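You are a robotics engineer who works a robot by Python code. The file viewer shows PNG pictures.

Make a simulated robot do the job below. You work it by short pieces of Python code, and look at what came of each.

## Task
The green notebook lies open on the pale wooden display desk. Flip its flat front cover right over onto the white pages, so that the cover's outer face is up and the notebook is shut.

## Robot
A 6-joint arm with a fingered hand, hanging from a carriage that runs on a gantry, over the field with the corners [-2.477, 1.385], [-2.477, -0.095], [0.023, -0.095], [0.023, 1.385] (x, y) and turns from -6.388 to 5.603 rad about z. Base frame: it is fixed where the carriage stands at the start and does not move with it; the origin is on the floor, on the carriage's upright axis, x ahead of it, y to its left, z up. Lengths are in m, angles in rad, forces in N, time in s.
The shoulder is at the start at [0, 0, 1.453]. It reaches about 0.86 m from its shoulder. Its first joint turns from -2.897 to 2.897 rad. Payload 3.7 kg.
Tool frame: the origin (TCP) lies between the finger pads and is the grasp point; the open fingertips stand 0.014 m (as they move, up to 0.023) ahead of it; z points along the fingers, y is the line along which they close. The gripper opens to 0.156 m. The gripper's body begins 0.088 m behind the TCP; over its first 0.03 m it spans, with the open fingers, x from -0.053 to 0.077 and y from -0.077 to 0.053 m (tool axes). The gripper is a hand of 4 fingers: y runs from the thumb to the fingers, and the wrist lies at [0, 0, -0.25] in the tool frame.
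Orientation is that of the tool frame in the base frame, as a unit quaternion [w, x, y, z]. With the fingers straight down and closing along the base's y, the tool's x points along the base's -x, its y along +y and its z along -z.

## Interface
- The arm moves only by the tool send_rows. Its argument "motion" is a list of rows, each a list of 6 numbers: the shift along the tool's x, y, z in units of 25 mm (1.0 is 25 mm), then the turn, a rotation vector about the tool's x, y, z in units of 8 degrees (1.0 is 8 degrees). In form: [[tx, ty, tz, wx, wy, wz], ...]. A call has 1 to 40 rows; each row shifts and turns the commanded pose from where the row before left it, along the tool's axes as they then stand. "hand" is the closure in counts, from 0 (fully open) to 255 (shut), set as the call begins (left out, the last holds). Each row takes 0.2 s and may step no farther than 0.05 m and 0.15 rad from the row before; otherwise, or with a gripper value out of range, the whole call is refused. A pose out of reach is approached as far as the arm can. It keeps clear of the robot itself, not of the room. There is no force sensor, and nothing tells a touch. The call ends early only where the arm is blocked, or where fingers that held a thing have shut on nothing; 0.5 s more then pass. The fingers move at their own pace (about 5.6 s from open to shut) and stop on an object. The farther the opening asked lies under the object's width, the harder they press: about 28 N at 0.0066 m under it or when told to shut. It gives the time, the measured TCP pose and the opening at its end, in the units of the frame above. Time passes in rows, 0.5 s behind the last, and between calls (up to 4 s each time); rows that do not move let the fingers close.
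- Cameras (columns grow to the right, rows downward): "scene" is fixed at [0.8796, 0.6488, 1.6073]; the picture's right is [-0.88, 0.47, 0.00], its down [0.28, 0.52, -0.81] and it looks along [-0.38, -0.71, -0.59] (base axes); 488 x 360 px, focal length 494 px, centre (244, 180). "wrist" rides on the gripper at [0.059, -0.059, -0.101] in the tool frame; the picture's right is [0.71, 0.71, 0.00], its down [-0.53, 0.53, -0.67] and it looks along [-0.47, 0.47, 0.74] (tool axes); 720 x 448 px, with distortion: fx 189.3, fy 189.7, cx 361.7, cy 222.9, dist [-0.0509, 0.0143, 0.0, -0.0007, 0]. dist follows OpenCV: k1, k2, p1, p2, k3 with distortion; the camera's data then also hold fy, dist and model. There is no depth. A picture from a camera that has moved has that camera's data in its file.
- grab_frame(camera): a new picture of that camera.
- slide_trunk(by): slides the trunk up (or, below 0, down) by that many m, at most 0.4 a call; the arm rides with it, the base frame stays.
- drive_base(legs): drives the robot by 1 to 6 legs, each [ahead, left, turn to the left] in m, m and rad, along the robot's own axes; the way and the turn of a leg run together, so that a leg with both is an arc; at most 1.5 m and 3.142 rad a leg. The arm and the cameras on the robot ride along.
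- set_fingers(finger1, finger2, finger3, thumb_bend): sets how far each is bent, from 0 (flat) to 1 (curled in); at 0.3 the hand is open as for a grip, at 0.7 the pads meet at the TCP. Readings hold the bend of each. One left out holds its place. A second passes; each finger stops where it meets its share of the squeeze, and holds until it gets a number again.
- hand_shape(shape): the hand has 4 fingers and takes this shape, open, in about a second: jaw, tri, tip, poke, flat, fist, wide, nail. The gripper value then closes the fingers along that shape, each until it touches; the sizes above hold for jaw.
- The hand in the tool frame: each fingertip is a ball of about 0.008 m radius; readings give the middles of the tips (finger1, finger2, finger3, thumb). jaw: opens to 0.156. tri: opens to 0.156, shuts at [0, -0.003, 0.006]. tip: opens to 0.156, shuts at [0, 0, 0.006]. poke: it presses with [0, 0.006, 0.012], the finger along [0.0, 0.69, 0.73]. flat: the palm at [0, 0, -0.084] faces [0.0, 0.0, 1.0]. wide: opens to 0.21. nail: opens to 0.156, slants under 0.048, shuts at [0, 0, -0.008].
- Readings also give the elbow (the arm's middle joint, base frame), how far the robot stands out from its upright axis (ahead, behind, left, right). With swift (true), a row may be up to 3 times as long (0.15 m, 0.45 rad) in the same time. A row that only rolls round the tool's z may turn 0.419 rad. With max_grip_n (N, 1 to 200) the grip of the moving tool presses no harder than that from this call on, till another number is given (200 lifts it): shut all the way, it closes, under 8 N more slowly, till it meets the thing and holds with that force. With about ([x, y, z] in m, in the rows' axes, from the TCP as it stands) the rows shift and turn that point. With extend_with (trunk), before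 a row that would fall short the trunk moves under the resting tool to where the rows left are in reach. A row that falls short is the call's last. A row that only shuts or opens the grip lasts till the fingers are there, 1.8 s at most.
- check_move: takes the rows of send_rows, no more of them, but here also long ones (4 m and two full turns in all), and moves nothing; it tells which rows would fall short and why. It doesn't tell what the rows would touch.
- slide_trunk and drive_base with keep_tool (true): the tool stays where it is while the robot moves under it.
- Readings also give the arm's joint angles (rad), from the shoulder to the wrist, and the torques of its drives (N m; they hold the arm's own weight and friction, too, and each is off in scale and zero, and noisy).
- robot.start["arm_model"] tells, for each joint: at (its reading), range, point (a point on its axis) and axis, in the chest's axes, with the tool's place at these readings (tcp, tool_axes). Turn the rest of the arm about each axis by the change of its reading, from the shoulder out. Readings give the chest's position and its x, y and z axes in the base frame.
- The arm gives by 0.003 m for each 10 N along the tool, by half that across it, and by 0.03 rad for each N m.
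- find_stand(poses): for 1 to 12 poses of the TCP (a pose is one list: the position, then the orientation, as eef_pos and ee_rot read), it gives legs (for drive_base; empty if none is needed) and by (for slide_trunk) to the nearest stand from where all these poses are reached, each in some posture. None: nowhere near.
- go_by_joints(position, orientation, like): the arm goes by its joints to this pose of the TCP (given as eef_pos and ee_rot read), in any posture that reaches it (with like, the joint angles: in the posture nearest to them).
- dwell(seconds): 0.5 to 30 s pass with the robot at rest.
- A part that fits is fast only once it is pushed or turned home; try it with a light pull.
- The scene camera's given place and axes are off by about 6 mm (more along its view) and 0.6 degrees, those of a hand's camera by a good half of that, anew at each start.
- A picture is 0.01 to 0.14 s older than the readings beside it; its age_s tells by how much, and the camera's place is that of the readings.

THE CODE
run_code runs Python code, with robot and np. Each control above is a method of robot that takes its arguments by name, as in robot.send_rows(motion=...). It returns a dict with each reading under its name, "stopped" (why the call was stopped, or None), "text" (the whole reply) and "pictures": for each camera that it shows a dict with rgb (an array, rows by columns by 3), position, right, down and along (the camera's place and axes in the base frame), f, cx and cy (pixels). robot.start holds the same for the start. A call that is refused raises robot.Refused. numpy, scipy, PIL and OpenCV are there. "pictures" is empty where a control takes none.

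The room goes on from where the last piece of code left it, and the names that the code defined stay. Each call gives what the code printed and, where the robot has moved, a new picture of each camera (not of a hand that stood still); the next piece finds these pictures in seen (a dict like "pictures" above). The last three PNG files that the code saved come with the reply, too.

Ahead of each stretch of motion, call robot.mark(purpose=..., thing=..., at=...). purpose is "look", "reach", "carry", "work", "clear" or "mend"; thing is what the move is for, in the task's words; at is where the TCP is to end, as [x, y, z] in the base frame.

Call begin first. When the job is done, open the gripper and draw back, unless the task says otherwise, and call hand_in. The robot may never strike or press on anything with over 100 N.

Request:
begin()

```text
The code runs in /workdir/runs/start0.
time_s: 0.0
eef_pos: [0.4194, -0.2851, 1.0436]
ee_rot: [0.001, -0.001, 1.0, 0.0]
opening: 0.1559
shape: jaw
bend: [0.3, 0.3, 0.3, 0.3]
fingertips: [[0.0853, -0.0002, 0.0069], [0.0001, 0.0862, 0.0063], [-0.0857, 0.0004, 0.0061], [-0.0001, -0.0859, 0.006]]
joint angles: [0.599, 0.717, 0.0, 1.269, 0.0, -1.984, -2.171]
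joint torques: [0.36, 15.18, 1.93, 6.7, -0.01, 0.07, -0.09]
elbow: [0.2045, -0.1406, 1.2202]
trunk travel left (down, up): [-0.52, 0.159]
robot x, y, heading: [0.001, -0.0015, 0.0]
stands out: [0.513, 0.094, 0.094, 0.381]
chest position: [0.001, -0.0001, 1.4527]
chest axes: [[1.0, 0.0, 0.0], [0.0, 1.0, 0.0], [0.0, 0.0, 1.0]]
at 0 s; pictures: scene, wrist
```

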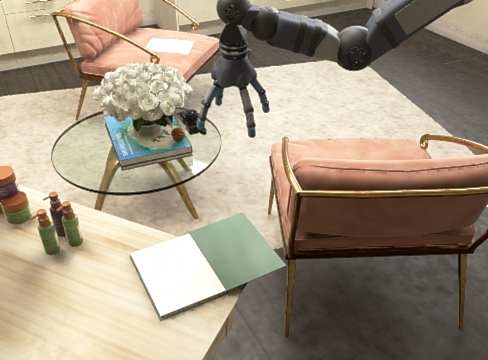

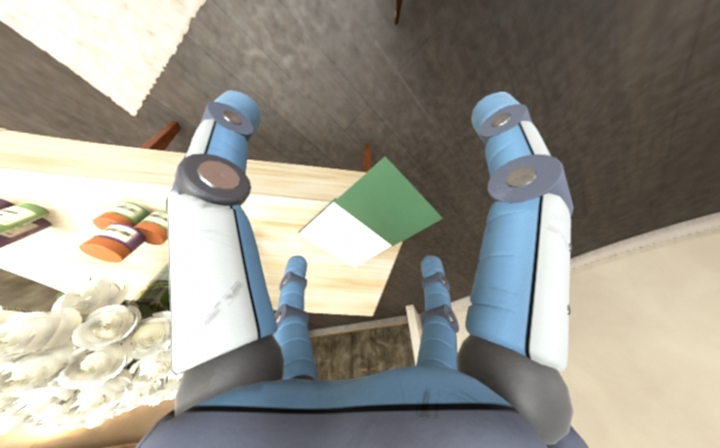

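```python
from PIL import Image
import cv2
s=robot.start
print({k:v for k,v in s.items() if k not in('pictures','text')})
for n,p in s['pictures'].items():
    print(n,{k:v for k,v in p.items() if k!='rgb'})
P0=s['pictures']
Image.fromarray(P0['scene']['rgb']).resize((1464,1080),Image.LANCZOS).save('s.png')
Image.fromarray(P0['scene']['rgb']).crop((110,190,310,350)).resize((1400,1120),Image.BICUBIC).save('s2.png')
Image.fromarray(P0['wrist']['rgb']).crop((270,130,470,330)).resize((1200,1200),Image.BICUBIC).save('w.png')
```

```text
{'stopped': None, 'time_s': 0.0, 'eef_pos': [0.4194, -0.2851, 1.0436], 'ee_rot': [0.001, -0.001, 1.0, 0.0], 'opening': 0.1559, 'shape': 'jaw', 'bend': [0.3, 0.3, 0.3, 0.3], 'fingertips': [[0.0853, -0.0002, 0.0069], [0.0001, 0.0862, 0.0063], [-0.0857, 0.0004, 0.0061], [-0.0001, -0.0859, 0.006]], 'joint angles': [0.599, 0.717, 0.0, 1.269, 0.0, -1.984, -2.171], 'joint torques': [0.36, 15.18, 1.93, 6.7, -0.01, 0.07, -0.09], 'elbow': [0.2045, -0.1406, 1.2202], 'trunk travel left (down, up)': [-0.52, 0.159], 'robot x, y, heading': [0.001, -0.0015, 0.0], 'stands out': [0.513, 0.094, 0.094, 0.381], 'chest position': [0.001, -0.0001, 1.4527], 'chest axes': [[1.0, 0.0, 0.0], [0.0, 1.0, 0.0], [0.0, 0.0, 1.0]], 'arm_model': {'at': [0.59935, 0.71681, 0.0, 1.26851, 0.00035, -1.98514, -2.17049], 'range': [[-2.86234, 2.86234], [-1.15192, 2.16421], [0.0, 0.0], [0.03491, 2.56563], [-1.46608, 1.46608], [-2.00713, 2.00713], [-3.00197, 3.00197]], 'point': [[0.0, 0.0, 0.0984], [0.0, 0.0, 0.0], [0.0552, -0.0377, -0.0767], [0.206, -0.1407, -0.2328], [0.3631, -0.2481, -0.1875], [0.4184, -0.2859, -0.158], [0.4184, -0.2858, -0.228]], 'axis': [[0.0, 0.0, -1.0], [-0.5641, -0.8257, 0.0], [0.0, 0.0, 0.0], [-0.5641, -0.8257, 0.0], [0.3325, -0.2271, -0.9154], [-0.5644, -0.8255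, -0.0001], [0.0001, 0.0001, -1.0]], 'slides': [False, False, False, False, False, False, False], 'tcp': [0.4184, -0.2858, -0.4083], 'tool_axes': [[-1.0, -0.0001, -0.0001], [-0.0001, 1.0, 0.0001], [0.0001, 0.0001, -1.0]]}}
scene {'position': array([0.8796, 0.6488, 1.6073]), 'right': array([-0.8835,  0.4685,  0.    ]), 'down': array([ 0.2766,  0.5215, -0.8072]), 'along': array([-0.3782, -0.7131, -0.5903]), 'f': 494.5, 'cx': 244.0, 'cy': 180.0, 'age_s': 0.037}
wrist {'position': array([ 0.361 , -0.3444,  1.1462]), 'right': array([-7.079e-01,  7.063e-01, -1.000e-04]), 'down': array([0.5255, 0.5269, 0.668 ]), 'along': array([ 0.4718,  0.4729, -0.7441]), 'f': 189.3, 'cx': 361.7, 'cy': 222.9, 'fy': 189.7, 'dist': array([-0.0509,  0.0143,  0.    , -0.0007,  0.    ]), 'model': 'radial', 'age_s': 0.024}
at 0 s; pictures: s.png, s2.png, w.png
```

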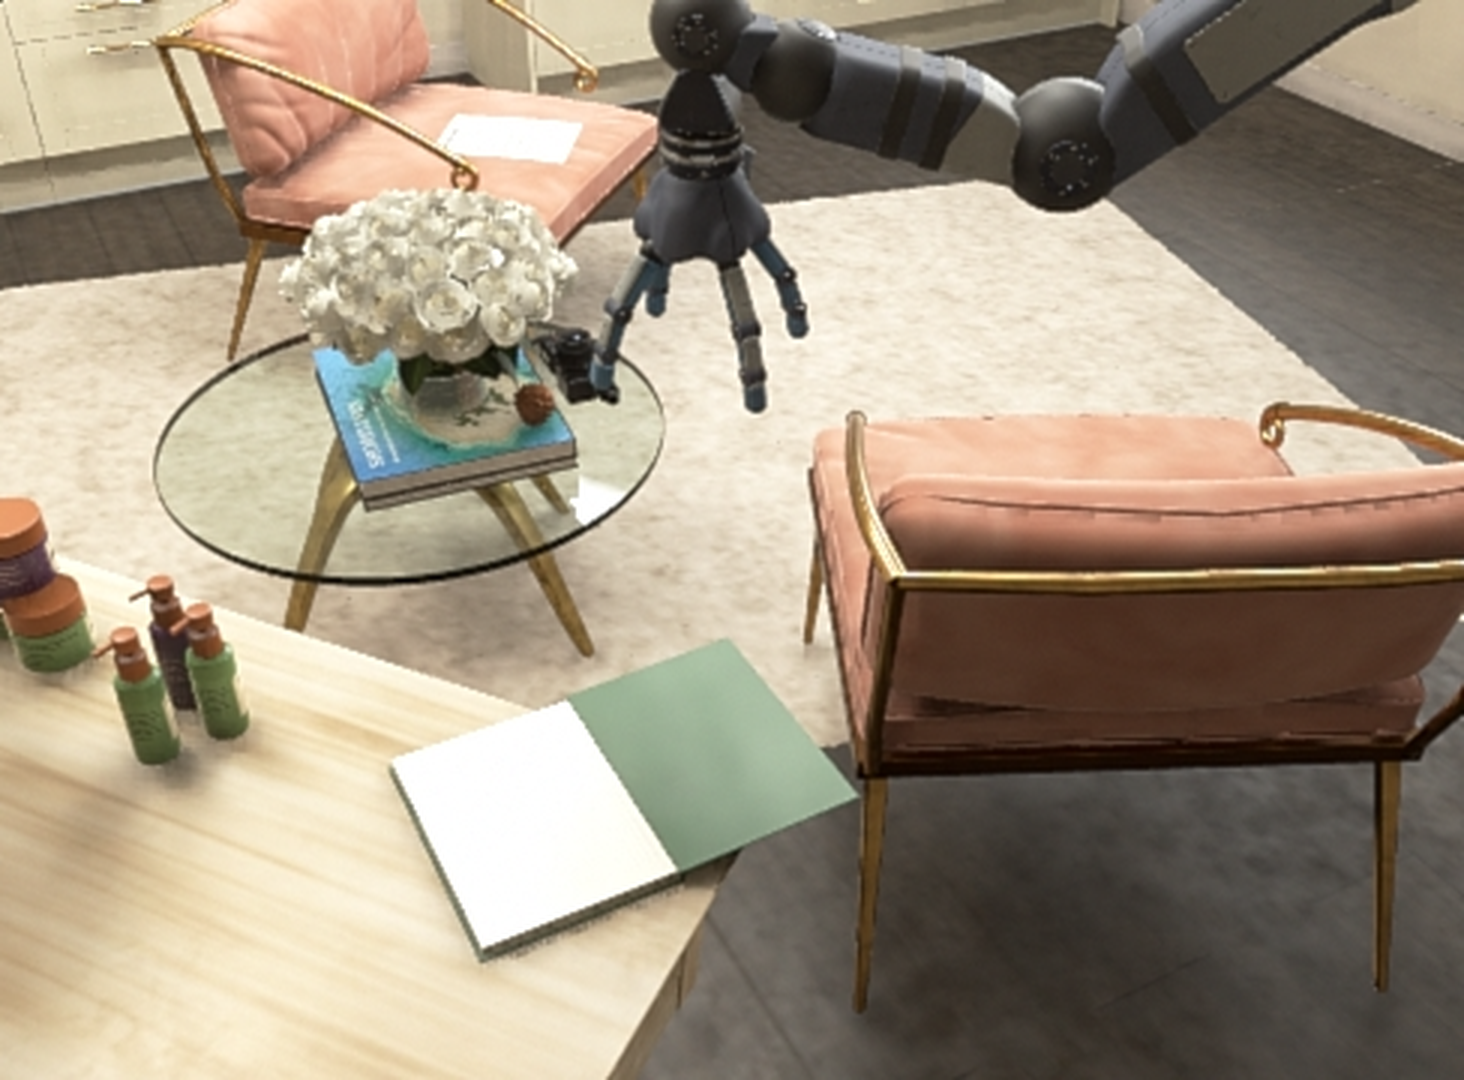

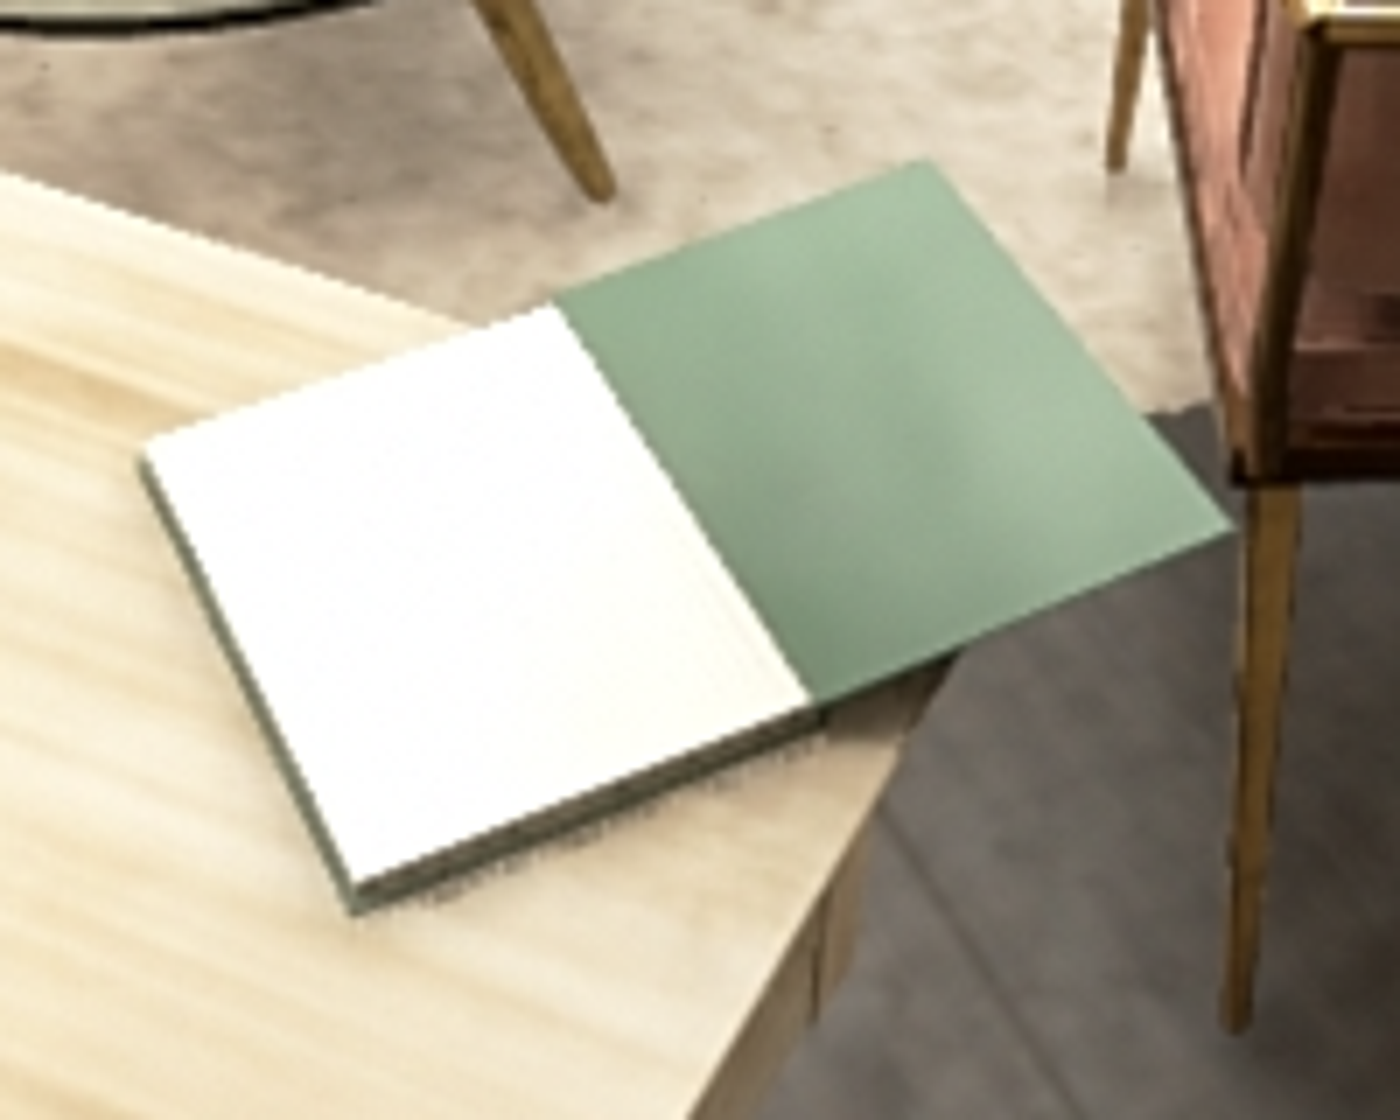

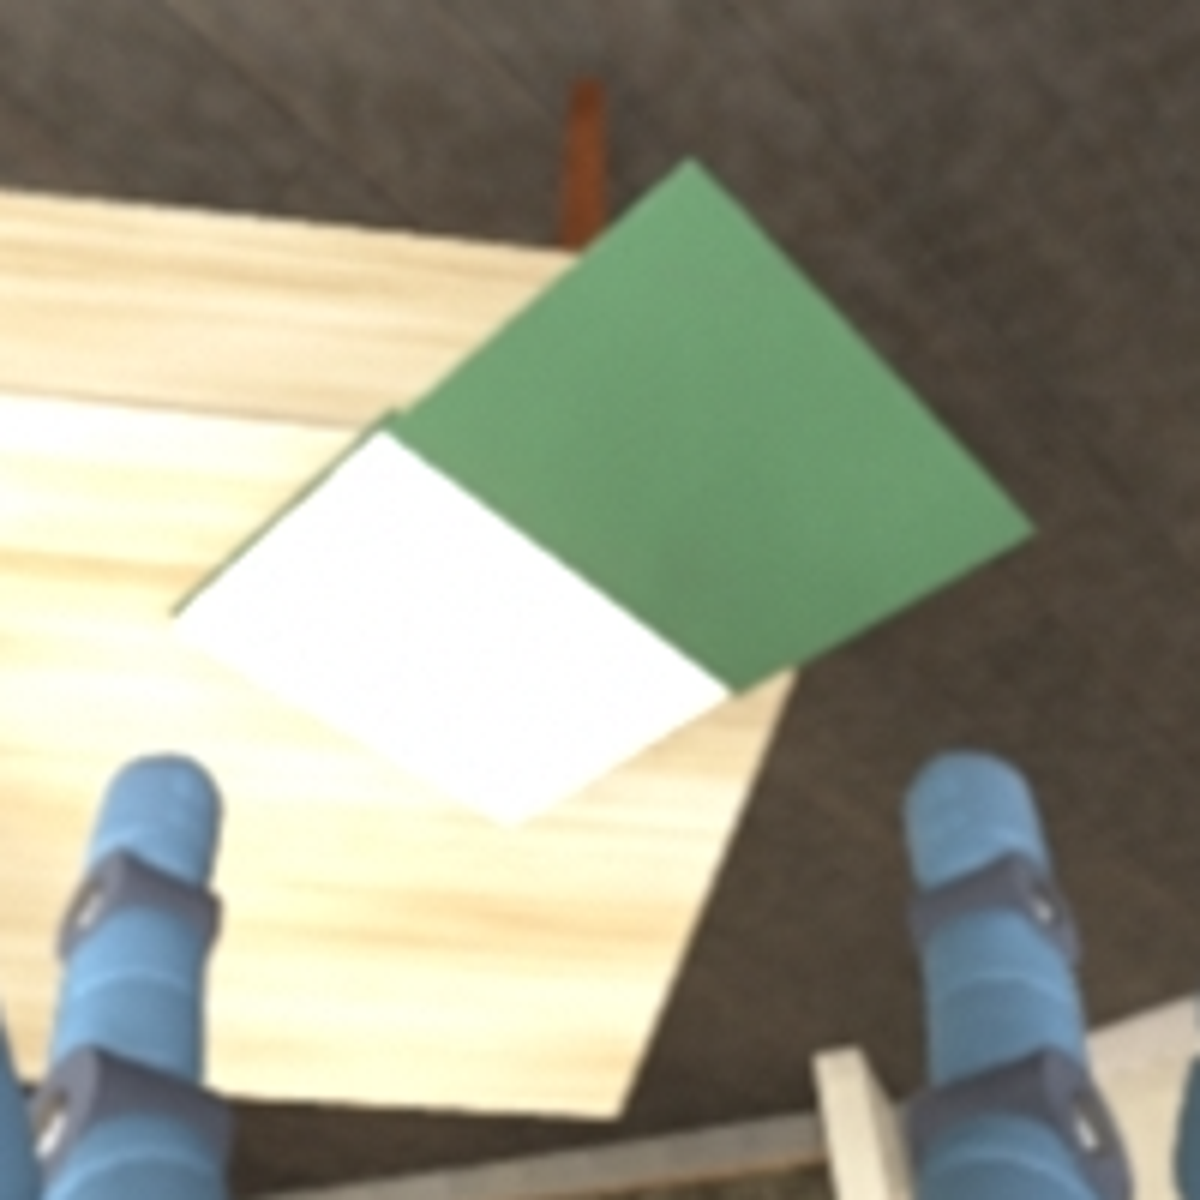

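```python
def ray(p,u,v):
    if 'dist' in p:
        K=np.array([[p['f'],0,p['cx']],[0,p['fy'],p['cy']],[0,0,1]])
        x,y=cv2.undistortPointsIter(np.array([[[u,v]]],float),K,np.array(p['dist'],float),None,None,(3,100,1e-9))[0,0]
    else:
        x,y=(u-p['cx'])/p['f'],(v-p['cy'])/p['f']
    d=np.array(p['along'])+x*np.array(p['right'])+y*np.array(p['down'])
    return np.array(p['position']),d/np.linalg.norm(d)
def proj(p,X):
    X=np.atleast_2d(X)-p['position']
    c=np.stack([X@p['right'],X@p['down'],X@p['along']],1)
    if 'dist' in p:
        K=np.array([[p['f'],0,p['cx']],[0,p['fy'],p['cy']],[0,0,1]])
        return cv2.projectPoints(c,np.zeros(3),np.zeros(3),K,np.array(p['dist'],float))[0][:,0]
    return np.stack([p['cx']+p['f']*c[:,0]/c[:,2],p['cy']+p['f']*c[:,1]/c[:,2]],1)
def tri(rs):
    A=np.zeros((3,3));b=np.zeros(3)
    for o,d in rs:
        M=np.eye(3)-np.outer(d,d);A+=M;b+=M@o
    X=np.linalg.solve(A,b)
    return X,[np.linalg.norm(np.cross(X-o,d)) for o,d in rs]
def onz(p,u,v,z):
    o,d=ray(p,u,v);return o+d*(z-o[2])/d[2]
S=dict(A=(143,447),B=(553,300),C=(926,155),D=(1237,527),E=(813,702),F=(355,885))
W=dict(A=(172,620),B=(383,430),C=(692,155),D=(1037,530),E=(733,693),F=(513,828))
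np.set_printoptions(precision=4,suppress=True)
for off in (0,-.5):
  X={}
  for k in S:
    X[k],e=tri([ray(P0['scene'],110+S[k][0]/7+off,190+S[k][1]/7+off),ray(P0['wrist'],270+W[k][0]/6+off,130+W[k][1]/6+off)])
    print(k,X[k],np.round(e,4))
  for a,b in ['AB','BC','CD','DE','EF','FA','BE']: print(a,b,np.linalg.norm(X[a]-X[b]).round(4),X[b]-X[a])
```

```text
A [ 0.7278 -0.2091  0.7903] [0.0039 0.0039]
B [ 0.5807 -0.2089  0.7925] [0.0039 0.0039]
C [ 0.4298 -0.2106  0.7963] [0.001 0.001]
D [0.43   0.0042 0.8004] [0.0004 0.0004]
E [0.5813 0.0002 0.7948] [0.0022 0.0022]
F [0.7289 0.0003 0.7965] [0.0027 0.0027]
A B 0.1472 [-0.1472  0.0002  0.0022]
B C 0.1509 [-0.1509 -0.0017  0.0039]
C D 0.2149 [0.0002 0.2148 0.004 ]
D E 0.1514 [ 0.1513 -0.0039 -0.0056]
E F 0.1476 [0.1476 0.0001 0.0017]
F A 0.2096 [-0.0011 -0.2095 -0.0063]
B E 0.2092 [0.0006 0.2092 0.0023]
A [ 0.728  -0.2112  0.7899] [0.0034 0.0034]
B [ 0.5808 -0.2108  0.7925] [0.0035 0.0035]
C [ 0.43   -0.2124  0.7968] [0.0007 0.0007]
D [0.4301 0.0021 0.8001] [0.0005 0.0005]
E [ 0.5814 -0.0019  0.7942] [0.0022 0.0022]
F [ 0.7291 -0.0019  0.7957] [0.0026 0.0026]
A B 0.1473 [-0.1473  0.0004  0.0026]
B C 0.1508 [-0.1508 -0.0016  0.0043]
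C D 0.2145 [0.0001 0.2145 0.0033]
D E 0.1514 [ 0.1512 -0.004  -0.0059]
E F 0.1478 [0.1477 0.     0.0015]
F A 0.2094 [-0.0011 -0.2093 -0.0058]
B E 0.2089 [0.0006 0.2089 0.0018]
at 0 s; pictures: none, as the robot has not moved
```

```python
from scipy.spatial.transform import Rotation as Rot, Slerp
sc=lambda X,Y:(110+X/7-.5,190+Y/7-.5)
wr=lambda X,Y:(270+X/6-.5,130+Y/6-.5)
def inter(a,b,c,d):
    t=np.linalg.solve(np.c_[(b-a)[:2],-(d-c)[:2]],(c-a)[:2]);return a+t[0]*(b-a)
for z in (0.775,0.78,0.785):
    q=[onz(P0['scene'],*sc(*p),z) for p in [(0,172),(470,330),(690,1115),(955,655)]]
    w=[onz(P0['wrist'],*wr(*p),z) for p in [(0,392),(350,430),(620,1115),(797,668)]]
    print(z,'scene',np.round(q,3).tolist(),inter(*q));print('   wrist',np.round(w,3).tolist(),inter(*w))
def Rq(q): return Rot.from_quat([q[1],q[2],q[3],q[0]])
def qR(R): x=R.as_quat();return [x[3],x[0],x[1],x[2]]
def Rpitch(deg):
    a=np.radians(deg);z=np.array([np.cos(a),0,-np.sin(a)]);y=np.array([np.sin(a),0,np.cos(a)])
    return Rot.from_matrix(np.c_[np.cross(y,z),y,z])
def rows_from(p,R,poses):
    out=[]
    for p2,R2 in poses:
        out.append(list(R.inv().apply(p2-p)/0.025)+list(np.degrees((R.inv()*R2).as_rotvec())/8));p,R=p2,R2
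    return [[float(v) for v in r] for r in out]
H=np.array([0.581,-0.12,0.795]);tip=np.array([0,0,0.006])
def arcpose(th,r=0.125,pitch=38,off=0.010):
    t=np.radians(th);u=np.array([-np.cos(t),0,np.sin(t)]);n=np.array([-np.sin(t),0,-np.cos(t)])
    R=Rpitch(pitch);return H+r*u+off*n-R.apply(tip),R
p0=np.array(s['eef_pos']);R0=Rq(s['ee_rot'])
poses=[(np.array([0.39,-0.12,0.778]),Rpitch(35)),(np.array([0.45,-0.12,0.778]),Rpitch(35))]+[arcpose(t,pitch=35+t*0.12) for t in range(0,181,10)]
print(robot.check_move(motion=rows_from(p0,R0,poses))['text'])
print(robot.find_stand(poses=[list(map(float,list(p)+qR(R))) for p,R in poses[::2]])['text'])
```

```text
0.775 scene [[0.726, -0.388, 0.775], [0.604, -0.225, 0.775], [0.669, 0.102, 0.775], [0.524, -0.012, 0.775]] [ 0.4734 -0.0524  0.775 ]
   wrist [[0.687, -0.324, 0.775], [0.604, -0.215, 0.775], [0.977, 0.349, 0.775], [0.562, 0.024, 0.775]] [ 0.4751 -0.0448  0.775 ]
0.78 scene [[0.727, -0.382, 0.78], [0.606, -0.22, 0.78], [0.67, 0.105, 0.78], [0.526, -0.008, 0.78]] [ 0.4758 -0.0482  0.78  ]
   wrist [[0.683, -0.324, 0.78], [0.601, -0.217, 0.78], [0.969, 0.34, 0.78], [0.56, 0.019, 0.78]] [ 0.4736 -0.0488  0.78  ]
0.785 scene [[0.728, -0.376, 0.785], [0.607, -0.215, 0.785], [0.671, 0.108, 0.785], [0.528, -0.004, 0.785]] [ 0.4783 -0.044   0.785 ]
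   wrist [[0.678, -0.325, 0.785], [0.598, -0.219, 0.785], [0.961, 0.33, 0.785], [0.557, 0.014, 0.785]] [ 0.472  -0.0528  0.785 ]
would fall short: row 1, 2, 3, 4, 5, 6, 7, 8, 9, 10, 11, 12, 13, 14, 15, 16, 17, 18, 19, 20, 21 (row 1: joint 6 at its end (1 is at the shoulder); short by 0.223 m and 1.257 rad; the last pose is in reach with the trunk moved by -0.25 m; with extend_with the robot looks for a place from which the rows are in reach)
fingertips at the last pose, as now bent (base frame): [[0.705, -0.035, 0.805], [0.777, -0.121, 0.853], [0.705, -0.207, 0.805], [0.633, -0.121, 0.758]]
legs: [[0.023, -0.075, 0.0]]
by: -0.3
at 0 s; pictures: scene, wrist
```

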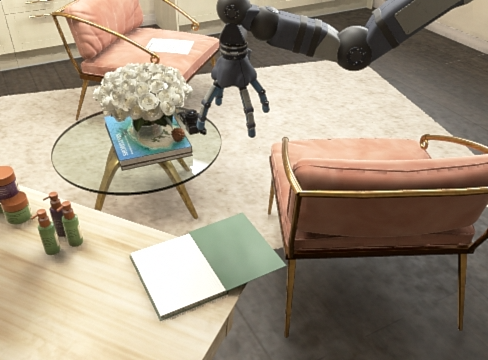

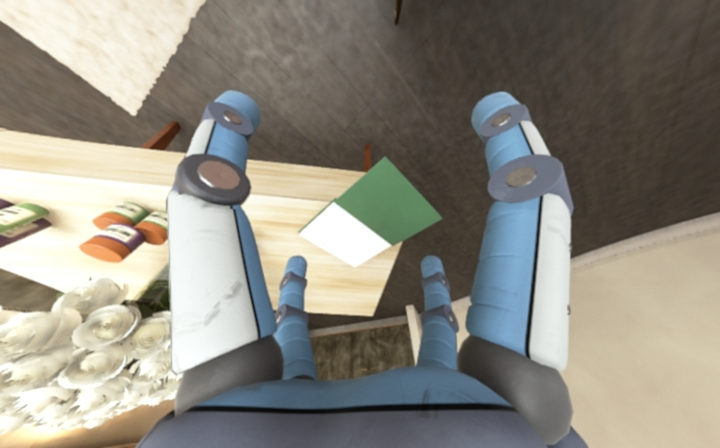

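```python
from scipy.optimize import least_squares
am=s['arm_model'];q0=np.array(am['at']);AX=np.array(am['axis']);PT=np.array(am['point']);RG=np.array(am['range'])
idx=[0,1,3,4,5,6]
def fk(q,chest):
    R=Rot.identity();t=np.zeros(3);pts=[]
    for i in range(7):
        pts.append(R.apply(PT[i])+t+chest)
        Ri=Rot.from_rotvec(AX[i]*(q[i]-q0[i]));t=t+R.apply(PT[i]-Ri.apply(PT[i]));R=R*Ri
    return R.apply(am['tcp'])+t+chest,R*Rot.from_matrix(np.array(am['tool_axes']).T),np.array(pts)
def ik(p,R,qs,chest):
    def f(x):
        q=np.zeros(7);q[idx]=x;a,b,_=fk(q,chest);return np.r_[a-p,0.3*(b*R.inv()).as_rotvec()]
    r=least_squares(f,qs[idx]);q=np.zeros(7);q[idx]=r.x;return q,np.linalg.norm(r.fun)
def trace(poses,q,chest,every=1):
    for i,(p,R) in enumerate(poses):
        q,e=ik(p,R,q,chest);pts=fk(q,chest)[2]
        if i%every==0 or i==len(poses)-1: print(i,np.round(p,3),np.round(q[idx],2),round(e,4),'LIM' if ((q<RG[:,0]-1e-9)|(q>RG[:,1]+1e-9)).any() else '','elb',np.round(pts[3],2),'wr',np.round(pts[5],2))
    return q
chest=np.array(s['chest position'])
H=np.array([0.581,-0.115,0.795])
pre=np.array([0.385,-0.115,0.782]);Rpre=Rpitch(35)
def approach(N=18):
    out=[]
    c1=p0+np.array([0,0.04,-0.10]);c2=np.array([0.35,-0.125,0.84])
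    for i in range(1,N+1):
        t=i/N;u=t*t*(3-2*t)*0.6+0.4*t
        p=(1-u)**3*p0+3*u*(1-u)**2*c1+3*u*u*(1-u)*c2+u**3*pre
        R=Rpitch(90-55*u**1.5)*Rot.from_rotvec([0,0,-np.pi/2*(1-u)])
        out.append((p,R))
    return out
ap=approach()
q=trace(ap,q0,chest)
print()
q=trace([(np.array([0.45,-0.115,0.778]),Rpitch(35))]+[arcpose(t,pitch=35) for t in range(0,151,10)],q,chest)
print(robot.check_move(motion=rows_from(p0,R0,ap+[(np.array([0.45,-0.115,0.778]),Rpitch(35))]+[arcpose(t,pitch=35) for t in range(0,151,10)]))['text'])
```

```text
0 [ 0.419 -0.282  1.035] [ 0.59  0.7   1.27  0.01 -1.97 -2.13] 0.0  elb [ 0.2  -0.14  1.22] wr [ 0.42 -0.28  1.29]
1 [ 0.419 -0.276  1.024] [ 0.59  0.67  1.28  0.02 -1.94 -2.08] 0.0  elb [ 0.2  -0.13  1.21] wr [ 0.41 -0.28  1.27]
2 [ 0.417 -0.269  1.01 ] [ 0.58  0.63  1.31  0.06 -1.91 -2.03] 0.0  elb [ 0.19 -0.12  1.2 ] wr [ 0.41 -0.27  1.26]
3 [ 0.415 -0.26   0.994] [ 0.56  0.57  1.35  0.12 -1.87 -1.98] 0.0  elb [ 0.18 -0.11  1.19] wr [ 0.4  -0.26  1.24]
4 [ 0.411 -0.248  0.976] [ 0.54  0.51  1.39  0.22 -1.82 -1.96] 0.0  elb [ 0.17 -0.1   1.17] wr [ 0.39 -0.25  1.23]
5 [ 0.406 -0.235  0.957] [ 0.5   0.44  1.43  0.4  -1.76 -2.01] 0.0  elb [ 0.16 -0.09  1.16] wr [ 0.37 -0.24  1.2 ]
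6 [ 0.401 -0.22   0.937] [ 0.42  0.42  1.41  0.9  -1.68 -2.32] 0.0  elb [ 0.16 -0.07  1.16] wr [ 0.35 -0.22  1.18]
7 [ 0.395 -0.205  0.917] [ 0.36  0.4   1.42  1.34 -1.65 -2.59] 0.0158  elb [ 0.16 -0.06  1.15] wr [ 0.33 -0.2   1.17]
8 [ 0.389 -0.189  0.897] [ 0.51  0.72  0.42  2.91 -2.33 -4.23] 0.0115 LIM elb [ 0.22 -0.12  1.22] wr [ 0.3  -0.18  1.14]
9 [ 0.384 -0.173  0.878] [ 0.5   0.65  0.41  2.9  -2.48 -4.12] 0.0102 LIM elb [ 0.21 -0.11  1.2 ] wr [ 0.28 -0.17  1.11]
10 [ 0.38  -0.159  0.859] [ 0.49  0.57  0.4   2.89 -2.63 -4.01] 0.013 LIM elb [ 0.19 -0.1   1.19] wr [ 0.25 -0.15  1.09]
11 [ 0.377 -0.147  0.842] [ 0.47  0.5   0.4   2.88 -2.78 -3.91] 0.0201 LIM elb [ 0.17 -0.09  1.17] wr [ 0.23 -0.14  1.07]
12 [ 0.375 -0.136  0.827] [ 0.46  0.44  0.39  2.87 -2.91 -3.81] 0.0307 LIM elb [ 0.16 -0.08  1.16] wr [ 0.21 -0.13  1.05]
13 [ 0.375 -0.128  0.814] [ 0.45  0.4   0.39  2.87 -3.02 -3.72] 0.0435 LIM elb [ 0.15 -0.07  1.15] wr [ 0.19 -0.12  1.04]
14 [ 0.377 -0.122  0.803] [ 0.44  0.36  0.38  2.86 -3.11 -3.64] 0.0572 LIM elb [ 0.14 -0.07  1.15] wr [ 0.18 -0.11  1.03]
15 [ 0.379 -0.118  0.794] [ 0.44  0.34  0.38  2.85 -3.18 -3.57] 0.0703 LIM elb [ 0.13 -0.06  1.14] wr [ 0.17 -0.1   1.03]
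16 [ 0.382 -0.116  0.787] [ 0.43  0.32  0.38  2.84 -3.23 -3.51] 0.0818 LIM elb [ 0.13 -0.06  1.14] wr [ 0.17 -0.1   1.03]
17 [ 0.385 -0.115  0.782] [ 0.43  0.31  0.38  2.83 -3.26 -3.47] 0.0906 LIM elb [ 0.13 -0.06  1.14] wr [ 0.16 -0.1   1.02]

0 [ 0.45  -0.115  0.778] [ 0.34  0.4   0.38  2.91 -3.18 -3.38] 0.12 LIM elb [ 0.16 -0.06  1.15] wr [ 0.21 -0.09  1.04]
1 [ 0.451 -0.115  0.788] [ 0.34  0.41  0.38  2.91 -3.18 -3.38] 0.1118 LIM elb [ 0.16 -0.06  1.16] wr [ 0.21 -0.09  1.05]
2 [ 0.451 -0.115  0.81 ] [ 0.34  0.42  0.38  2.9  -3.18 -3.38] 0.0936 LIM elb [ 0.16 -0.06  1.16] wr [ 0.22 -0.1   1.05]
3 [ 0.455 -0.115  0.832] [ 0.34  0.44  0.38  2.89 -3.18 -3.37] 0.0777 LIM elb [ 0.17 -0.06  1.16] wr [ 0.22 -0.1   1.05]
4 [ 0.463 -0.115  0.852] [ 0.34  0.47  0.38  2.89 -3.17 -3.36] 0.0648 LIM elb [ 0.18 -0.06  1.17] wr [ 0.23 -0.1   1.06]
5 [ 0.474 -0.115  0.871] [ 0.33  0.5   0.38  2.9  -3.15 -3.35] 0.0553 LIM elb [ 0.18 -0.06  1.17] wr [ 0.25 -0.1   1.07]
6 [ 0.488 -0.115  0.888] [ 0.32  0.54  0.39  2.91 -3.12 -3.33] 0.0498 LIM elb [ 0.19 -0.06  1.18] wr [ 0.26 -0.1   1.08]
7 [ 0.505 -0.115  0.902] [ 0.3   0.58  0.39  2.92 -3.09 -3.31] 0.0487 LIM elb [ 0.21 -0.06  1.19] wr [ 0.28 -0.1   1.09]
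8 [ 0.524 -0.115  0.912] [ 0.29  0.61  0.39  2.93 -3.05 -3.3 ] 0.0521 LIM elb [ 0.22 -0.06  1.2 ] wr [ 0.29 -0.1   1.1 ]
9 [ 0.545 -0.115  0.92 ] [ 0.27  0.65  0.39  2.94 -3.02 -3.28] 0.0598 LIM elb [ 0.23 -0.06  1.2 ] wr [ 0.31 -0.1   1.11]
10 [ 0.566 -0.115  0.923] [ 0.26  0.68  0.39  2.95 -2.99 -3.27] 0.0715 LIM elb [ 0.23 -0.06  1.21] wr [ 0.32 -0.1   1.12]
11 [ 0.588 -0.115  0.923] [ 0.24  0.71  0.39  2.97 -2.96 -3.26] 0.0867 LIM elb [ 0.24 -0.06  1.22] wr [ 0.33 -0.09  1.13]
12 [ 0.609 -0.115  0.919] [ 0.23  0.73  0.39  2.98 -2.95 -3.25] 0.1045 LIM elb [ 0.25 -0.06  1.22] wr [ 0.33 -0.09  1.14]
13 [ 0.63  -0.115  0.912] [ 0.22  0.74  0.39  2.99 -2.93 -3.24] 0.1244 LIM elb [ 0.25 -0.06  1.23] wr [ 0.34 -0.09  1.14]
14 [ 0.649 -0.115  0.901] [ 0.21  0.75  0.39  3.   -2.92 -3.24] 0.1454 LIM elb [ 0.25 -0.05  1.23] wr [ 0.34 -0.08  1.15]
15 [ 0.665 -0.115  0.886] [ 0.2   0.75  0.39  3.01 -2.92 -3.24] 0.1669 LIM elb [ 0.25 -0.05  1.23] wr [ 0.34 -0.08  1.15]
16 [ 0.679 -0.115  0.87 ] [ 0.2   0.75  0.39  3.02 -2.92 -3.23] 0.1882 LIM elb [ 0.25 -0.05  1.23] wr [ 0.34 -0.08  1.14]
would fall short: row 8, 9, 10, 11, 12, 13, 14, 15, 16, 17, 18, 19, 20, 21, 22, 23, 24, 25, 26, 27, 28, 29, 30, 31, 32, 33, 34, 35 (row 8: the arm can't take that pose from this posture; short by 0.022 m and 0.105 rad; the last pose is in reach with the trunk moved by -0.2 m; with extend_with the robot looks for a place from which the rows are in reach)
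fingertips at the last pose, as now bent (base frame): [[0.683, -0.03, 0.866], [0.733, -0.116, 0.937], [0.683, -0.202, 0.866], [0.634, -0.116, 0.796]]
at 0 s; pictures: scene, wrist
```

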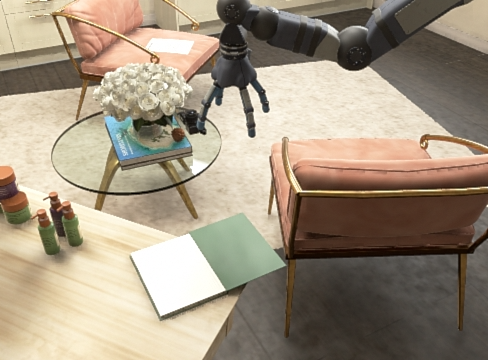

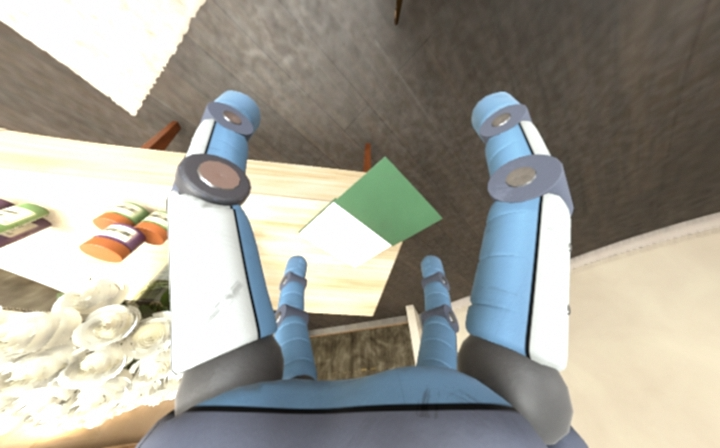

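```python
def Rrad(p,pitch,roll=0):
    return Rot.from_rotvec([0,0,np.arctan2(p[1]-chest[1],p[0]-chest[0])])*Rpitch(pitch)*Rot.from_rotvec([0,0,roll])
def arcpose(th,r=0.125,pitch=35,off=0.010):
    t=np.radians(th);u=np.array([-np.cos(t),0,np.sin(t)]);n=np.array([-np.sin(t),0,-np.cos(t)])
    c=H+r*u+off*n;R=Rrad(c,pitch);return c-R.apply(tip),R
def approach(N=18):
    out=[]
    c1=p0+np.array([-0.005,0.055,-0.09]);c2=np.array([0.365,-0.135,0.84])
    for i in range(1,N+1):
        t=i/N;u=t*t*(3-2*t)*0.6+0.4*t
        p=(1-u)**3*p0+3*u*(1-u)**2*c1+3*u*u*(1-u)*c2+u**3*pre
        out.append((p,Rrad(p,90-55*u,-(np.pi/2+0.599)*(1-u))))
    return out
# roll of the start pose relative to the radial frame
print((Rrad(p0,90).inv()*R0).as_rotvec())
roll0=(Rrad(p0,90).inv()*R0).as_rotvec()[2]
def approach(N=16):
    out=[]
    c1=p0+np.array([-0.005,0.055,-0.09]);c2=np.array([0.365,-0.135,0.84])
    for i in range(1,N+1):
        t=i/N;u=t*t*(3-2*t)*0.6+0.4*t
        p=(1-u)**3*p0+3*u*(1-u)**2*c1+3*u*u*(1-u)*c2+u**3*pre
        out.append((p,Rrad(p,90-55*u,roll0*(1-u))))
    return out
ap=approach()
q=trace(ap,q0,chest)
print()
arc=[arcpose(t) for t in range(-5,151,10)]
q=trace(arc,q,chest)
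print(robot.check_move(motion=rows_from(p0,R0,ap+arc))['text'])
```

```text
[-0.0022 -0.0011 -2.1708]
0 [ 0.419 -0.28   1.035] [ 0.59  0.67  1.32  0.   -1.96 -2.1 ] 0.0  elb [ 0.2  -0.13  1.21] wr [ 0.41 -0.28  1.29]
1 [ 0.418 -0.272  1.023] [ 0.58  0.61  1.39  0.   -1.92 -2.01] 0.0  elb [ 0.19 -0.12  1.19] wr [ 0.4  -0.26  1.27]
2 [ 0.415 -0.262  1.007] [ 0.56  0.53  1.46  0.   -1.87 -1.89] 0.0  elb [ 0.17 -0.11  1.18] wr [ 0.39 -0.25  1.26]
3 [ 0.412 -0.249  0.989] [ 0.55  0.44  1.54  0.   -1.8  -1.75] 0.0  elb [ 0.15 -0.09  1.16] wr [ 0.37 -0.23  1.24]
4 [ 0.408 -0.235  0.969] [ 0.52  0.34  1.61  0.   -1.7  -1.6 ] 0.0  elb [ 0.13 -0.07  1.15] wr [ 0.35 -0.2   1.21]
5 [ 0.403 -0.22   0.947] [ 0.5   0.24  1.66  0.   -1.57 -1.43] 0.0  elb [ 0.1  -0.06  1.13] wr [ 0.33 -0.18  1.18]
6 [ 0.398 -0.203  0.924] [ 0.47  0.14  1.68 -0.   -1.42 -1.26] 0.0  elb [ 0.07 -0.04  1.12] wr [ 0.31 -0.16  1.15]
7 [ 0.393 -0.187  0.901] [ 0.45  0.05  1.68 -0.   -1.25 -1.09] 0.0  elb [ 0.05 -0.02  1.12] wr [ 0.29 -0.14  1.12]
8 [ 0.388 -0.171  0.878] [ 0.42 -0.03  1.66 -0.   -1.06 -0.91] 0.0  elb [ 0.02 -0.01  1.11] wr [ 0.27 -0.12  1.09]
9 [ 0.384 -0.157  0.857] [ 0.39 -0.09  1.6  -0.   -0.87 -0.74] 0.0  elb [ 0.   -0.    1.11] wr [ 0.25 -0.1   1.06]
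10 [ 0.382 -0.144  0.838] [ 0.36 -0.13  1.52 -0.   -0.68 -0.57] 0.0  elb [-0.01  0.    1.11] wr [ 0.23 -0.09  1.03]
11 [ 0.38  -0.134  0.821] [ 0.34 -0.15  1.42 -0.   -0.5  -0.42] 0.0  elb [-0.01  0.01  1.11] wr [ 0.22 -0.08  1.  ]
12 [ 0.38  -0.126  0.807] [ 0.32 -0.15  1.32 -0.   -0.33 -0.28] 0.0  elb [-0.01  0.01  1.11] wr [ 0.2  -0.07  0.98]
13 [ 0.382 -0.121  0.796] [ 0.31 -0.14  1.21 -0.   -0.19 -0.16] 0.0  elb [-0.01  0.    1.11] wr [ 0.2  -0.06  0.95]
14 [ 0.383 -0.117  0.788] [ 0.3  -0.12  1.11 -0.   -0.07 -0.07] 0.0  elb [-0.    0.    1.11] wr [ 0.19 -0.06  0.94]
15 [ 0.385 -0.115  0.782] [ 0.29 -0.09  1.03 -0.    0.02 -0.  ] 0.0  elb [ 0.   -0.    1.11] wr [ 0.19 -0.06  0.93]

0 [ 0.453 -0.114  0.778] [ 0.25  0.14  0.71 -0.    0.1  -0.  ] 0.0  elb [ 0.08 -0.02  1.12] wr [ 0.25 -0.06  0.92]
1 [ 0.451 -0.114  0.799] [ 0.25  0.06  0.94 -0.   -0.04 -0.  ] 0.0  elb [ 0.05 -0.01  1.12] wr [ 0.25 -0.06  0.94]
2 [ 0.453 -0.114  0.821] [ 0.25  0.01  1.1  -0.   -0.15  0.  ] 0.0  elb [ 0.04 -0.01  1.11] wr [ 0.25 -0.06  0.96]
3 [ 0.459 -0.114  0.842] [ 0.24 -0.01  1.22 -0.   -0.25  0.  ] 0.0  elb [ 0.03 -0.01  1.11] wr [ 0.26 -0.06  0.99]
4 [ 0.468 -0.114  0.862] [ 0.24 -0.01  1.31 -0.   -0.33  0.  ] 0.0  elb [ 0.03 -0.01  1.11] wr [ 0.27 -0.07  1.01]
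5 [ 0.481 -0.114  0.88 ] [ 0.23  0.    1.36 -0.   -0.4   0.  ] 0.0  elb [ 0.04 -0.01  1.11] wr [ 0.28 -0.07  1.02]
6 [ 0.496 -0.114  0.895] [ 0.23  0.03  1.38 -0.   -0.46  0.  ] 0.0  elb [ 0.05 -0.01  1.11] wr [ 0.3  -0.07  1.04]
7 [ 0.514 -0.114  0.908] [ 0.22  0.08  1.38 -0.   -0.49  0.  ] 0.0  elb [ 0.06 -0.01  1.12] wr [ 0.31 -0.07  1.05]
8 [ 0.534 -0.114  0.917] [ 0.21  0.13  1.34 -0.   -0.51  0.  ] 0.0  elb [ 0.08 -0.02  1.12] wr [ 0.33 -0.07  1.06]
9 [ 0.555 -0.114  0.922] [ 0.2   0.19  1.28 -0.   -0.51  0.  ] 0.0  elb [ 0.1  -0.02  1.13] wr [ 0.35 -0.07  1.07]
10 [ 0.577 -0.114  0.924] [ 0.2   0.27  1.18 -0.   -0.49  0.  ] 0.0  elb [ 0.12 -0.02  1.13] wr [ 0.38 -0.07  1.07]
11 [ 0.599 -0.114  0.922] [ 0.19  0.35  1.05 -0.   -0.44  0.  ] 0.0  elb [ 0.15 -0.03  1.15] wr [ 0.4  -0.08  1.07]
12 [ 0.62  -0.114  0.916] [ 0.18  0.44  0.88 -0.   -0.36  0.  ] 0.0  elb [ 0.17 -0.03  1.16] wr [ 0.42 -0.08  1.06]
13 [ 0.64  -0.114  0.907] [ 0.18  0.57  0.6  -0.   -0.21  0.  ] 0.0  elb [ 0.21 -0.04  1.19] wr [ 0.44 -0.08  1.05]
14 [ 0.657 -0.114  0.894] [ 0.17  0.74  0.23 -0.   -0.01  0.  ] 0.0114  elb [ 0.25 -0.04  1.22] wr [ 0.45 -0.08  1.05]
15 [ 0.673 -0.114  0.878] [ 0.17  0.74  0.23 -0.   -0.02  0.  ] 0.033  elb [ 0.25 -0.04  1.22] wr [ 0.45 -0.08  1.05]
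would fall short: row 31, 32 (row 31: the arm is stretched; short by 0.01 m and 0.0 rad; the last pose is in reach with the trunk moved by -0.15 m; with extend_with the robot looks for a place from which the rows are in reach)
fingertips at the last pose, as now bent (base frame): [[0.691, -0.032, 0.875], [0.726, -0.125, 0.945], [0.662, -0.201, 0.875], [0.628, -0.108, 0.805]]
at 0 s; pictures: scene, wrist
```

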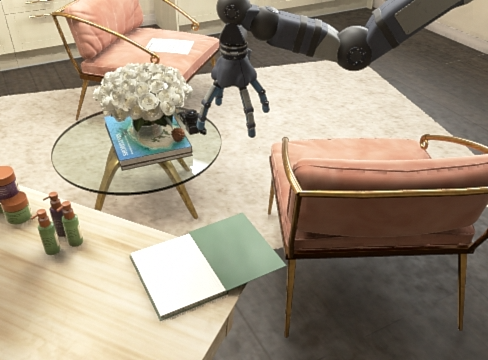

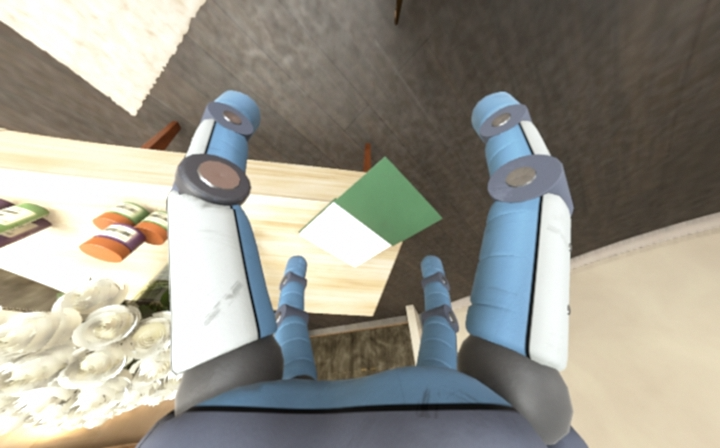

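```python
robot.mark(purpose="reach",thing="front cover of the green notebook",at=[float(v) for v in pre])
r=robot.hand_shape(shape="poke");print(r['text'])
```

```text
time_s: 1.6
eef_pos: [0.4194, -0.2851, 1.0437]
ee_rot: [0.001, -0.001, 1.0, 0.0]
opening: 0.0
shape: poke
bend: [0.77, 0.76, 0.77, 0.92]
fingertips: [[0.0221, -0.0001, -0.0308], [0.0004, 0.0219, -0.0304], [-0.0205, 0.0001, -0.032], [-0.0005, 0.0035, 0.0038]]
joint angles: [0.599, 0.717, 0.0, 1.269, 0.0, -1.986, -2.171]
joint torques: [1.13, 14.72, 2.02, 6.61, 0.03, 0.06, -0.05]
elbow: [0.2045, -0.1406, 1.2202]
trunk travel left (down, up): [-0.52, 0.159]
robot x, y, heading: [0.001, -0.0015, 0.0]
stands out: [0.5, 0.094, 0.094, 0.369]
chest position: [0.001, -0.0001, 1.4527]
chest axes: [[1.0, 0.0, 0.0], [0.0, 1.0, 0.0], [0.0, 0.0, 1.0]]
at 2 s; pictures: scene, wrist
```

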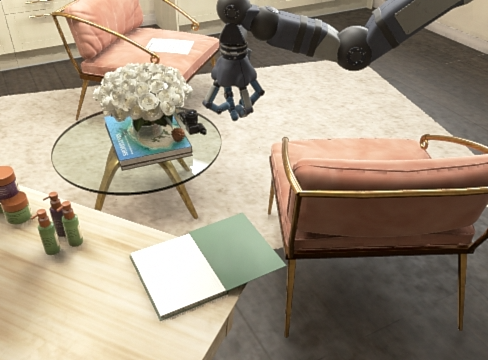

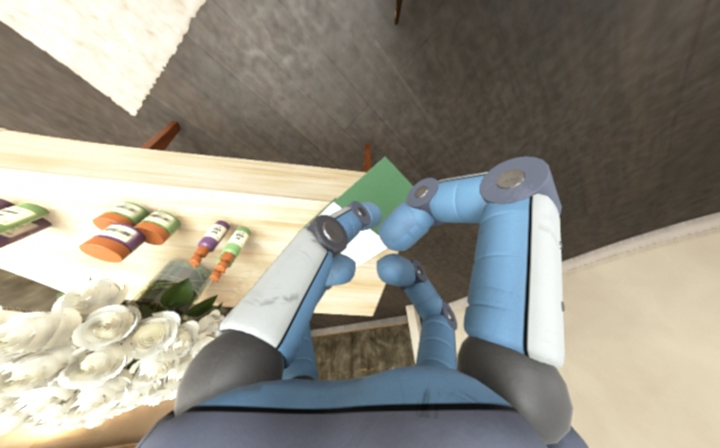

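```python
tip=np.array([0,0.0035,0.0038])
pre=np.array([0.395,-0.108,0.773])
def ss(x): x=np.clip(x,0,1);return x*x*(3-2*x)
def approach(N=22):
    out=[]
    c1=p0+np.array([-0.005,0.055,-0.09]);c2=np.array([0.355,-0.12,0.81])
    for i in range(1,N+1):
        t=i/N;u=ss(t)*0.5+0.5*t
        p=(1-u)**3*p0+3*u*(1-u)**2*c1+3*u*u*(1-u)*c2+u**3*pre
        yaw=np.arctan2(p[1]-chest[1],p[0]-chest[0])*(1-ss((u-0.42)/0.58))
        out.append((p,Rot.from_rotvec([0,0,yaw])*Rpitch(90-55*u)*Rot.from_rotvec([0,0,roll0*(1-u)])))
    return out
ap=approach()
q=trace(ap,q0,chest,3)
rows=rows_from(np.array(r['eef_pos']),Rq(r['ee_rot']),ap)
a=np.array(rows);mx=np.linalg.norm(a[:,:3],axis=1).max()*.025,np.radians(np.linalg.norm(a[:,3:],axis=1).max()*8);print(mx)
c=robot.check_move(motion=rows);print(c['text'])
if 'row ' not in c['text'].split('\n')[0].replace('every row ','') and mx[1]<0.15:
    robot.mark(purpose="reach",thing="front cover of the green notebook",at=[float(v) for v in pre])
    r=robot.send_rows(motion=rows);print(r['text'])
```

```text
0 [ 0.419 -0.281  1.037] [ 0.59  0.68  1.31  0.   -1.97 -2.11] 0.0  elb [ 0.2  -0.13  1.21] wr [ 0.41 -0.28  1.29]
3 [ 0.415 -0.26   1.005] [ 0.56  0.52  1.47  0.   -1.86 -1.88] 0.0  elb [ 0.17 -0.11  1.18] wr [ 0.39 -0.24  1.25]
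6 [ 0.406 -0.23   0.959] [ 0.52  0.31  1.61  0.   -1.66 -1.57] 0.0  elb [ 0.12 -0.07  1.14] wr [ 0.35 -0.2   1.2 ]
9 [ 0.394 -0.193  0.906] [ 0.46  0.09  1.67 -0.01 -1.34 -1.2 ] 0.0  elb [ 0.06 -0.03  1.12] wr [ 0.3  -0.15  1.13]
12 [ 0.384 -0.157  0.855] [ 0.49 -0.06  1.58 -0.19 -0.93 -0.86] 0.0  elb [ 0.01 -0.01  1.11] wr [ 0.25 -0.12  1.06]
15 [ 0.381 -0.13   0.813] [ 0.59 -0.1   1.36 -0.37 -0.54 -0.66] 0.0  elb [ 0.   -0.    1.11] wr [ 0.21 -0.11  1.  ]
18 [ 0.386 -0.114  0.786] [ 0.67 -0.04  1.06 -0.5  -0.23 -0.54] 0.0  elb [ 0.02 -0.01  1.11] wr [ 0.19 -0.11  0.95]
21 [ 0.395 -0.108  0.773] [ 0.7   0.05  0.78 -0.55  0.01 -0.45] 0.0  elb [ 0.04 -0.03  1.12] wr [ 0.19 -0.11  0.92]
(np.float64(0.022285613070035622), np.float64(0.11427277043633027))
every row is in reach
fingertips at the last pose, as now bent (base frame): [[0.369, -0.087, 0.792], [0.382, -0.109, 0.809], [0.368, -0.13, 0.792], [0.4, -0.109, 0.774]]
time_s: 6.5
eef_pos: [0.3944, -0.108, 0.7744]
ee_rot: [0.327, 0.628, 0.627, 0.325]
opening: 0.0
shape: poke
bend: [0.77, 0.76, 0.77, 0.91]
fingertips: [[0.0229, 0.0003, -0.0325], [0.0004, 0.023, -0.0318], [-0.023, -0.0005, -0.0322], [0.0005, 0.0005, 0.0057]]
joint angles: [0.693, 0.042, 0.0, 0.791, -0.546, 0.0, -0.445]
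joint torques: [0.03, 6.23, 2.11, 5.24, -0.61, 1.08, -0.15]
elbow: [0.0396, -0.0311, 1.1129]
joints allow a turn about the tool's z of: [3.316, -2.443]
trunk travel left (down, up): [-0.52, 0.159]
robot x, y, heading: [0.001, -0.0015, 0.0]
stands out: [0.41, 0.094, 0.094, 0.192]
chest position: [0.001, -0.0001, 1.4527]
chest axes: [[1.0, 0.0, 0.0], [0.0, 1.0, 0.0], [0.0, 0.0, 1.0]]
at 6 s; pictures: scene, wrist
```

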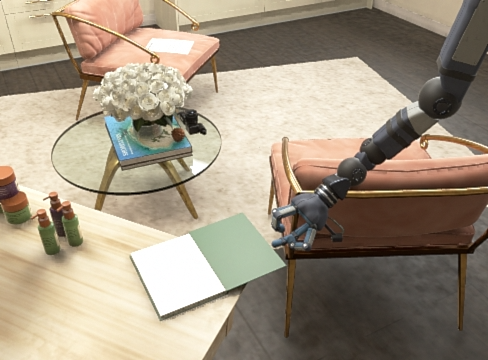

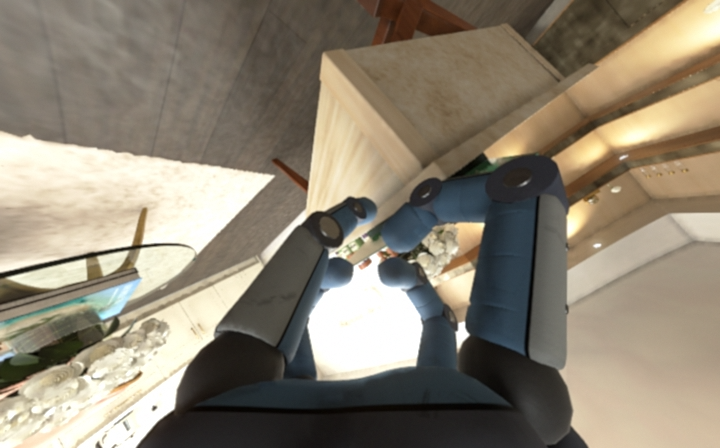

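```python
def overlay(p,box,k,lines,pts,name,gamma=1):
    im=(255*(p['rgb']/255.)**gamma).astype(np.uint8)
    im=np.array(Image.fromarray(im).crop(box).resize(((box[2]-box[0])*k,(box[3]-box[1])*k),Image.BICUBIC))
    f=lambda X:((proj(p,X)+.5-np.array(box[:2]))*k).astype(int)
    for a,b in lines:
        for u in f(np.linspace(a,b,20)): cv2.circle(im,tuple(map(int,u)),2,(255,0,0),-1)
    for u in f(np.array(pts)): cv2.circle(im,tuple(map(int,u)),4,(255,255,0),-1)
    Image.fromarray(im).save(name)
tips=lambda r:np.array(r['eef_pos'])+Rq(r['ee_rot']).apply(r['fingertips'])
P1=seen
print(tips(r),P1['wrist']['position'])
L=[(X['C'],X['D']),(X['D'],X['E'])]
overlay(P1['wrist'],(290,110,560,300),5,L,tips(r),'w.png',0.6)
overlay(P1['scene'],(200,170,360,300),8,L,tips(r),'s.png',0.8)
```

```text
[[ 0.368  -0.085   0.7933]
 [ 0.3816 -0.1075  0.8115]
 [ 0.3677 -0.1309  0.7925]
 [ 0.3994 -0.1075  0.7715]] [ 0.2776 -0.0483  0.7828]
at 6 s; pictures: w.png, s.png
```

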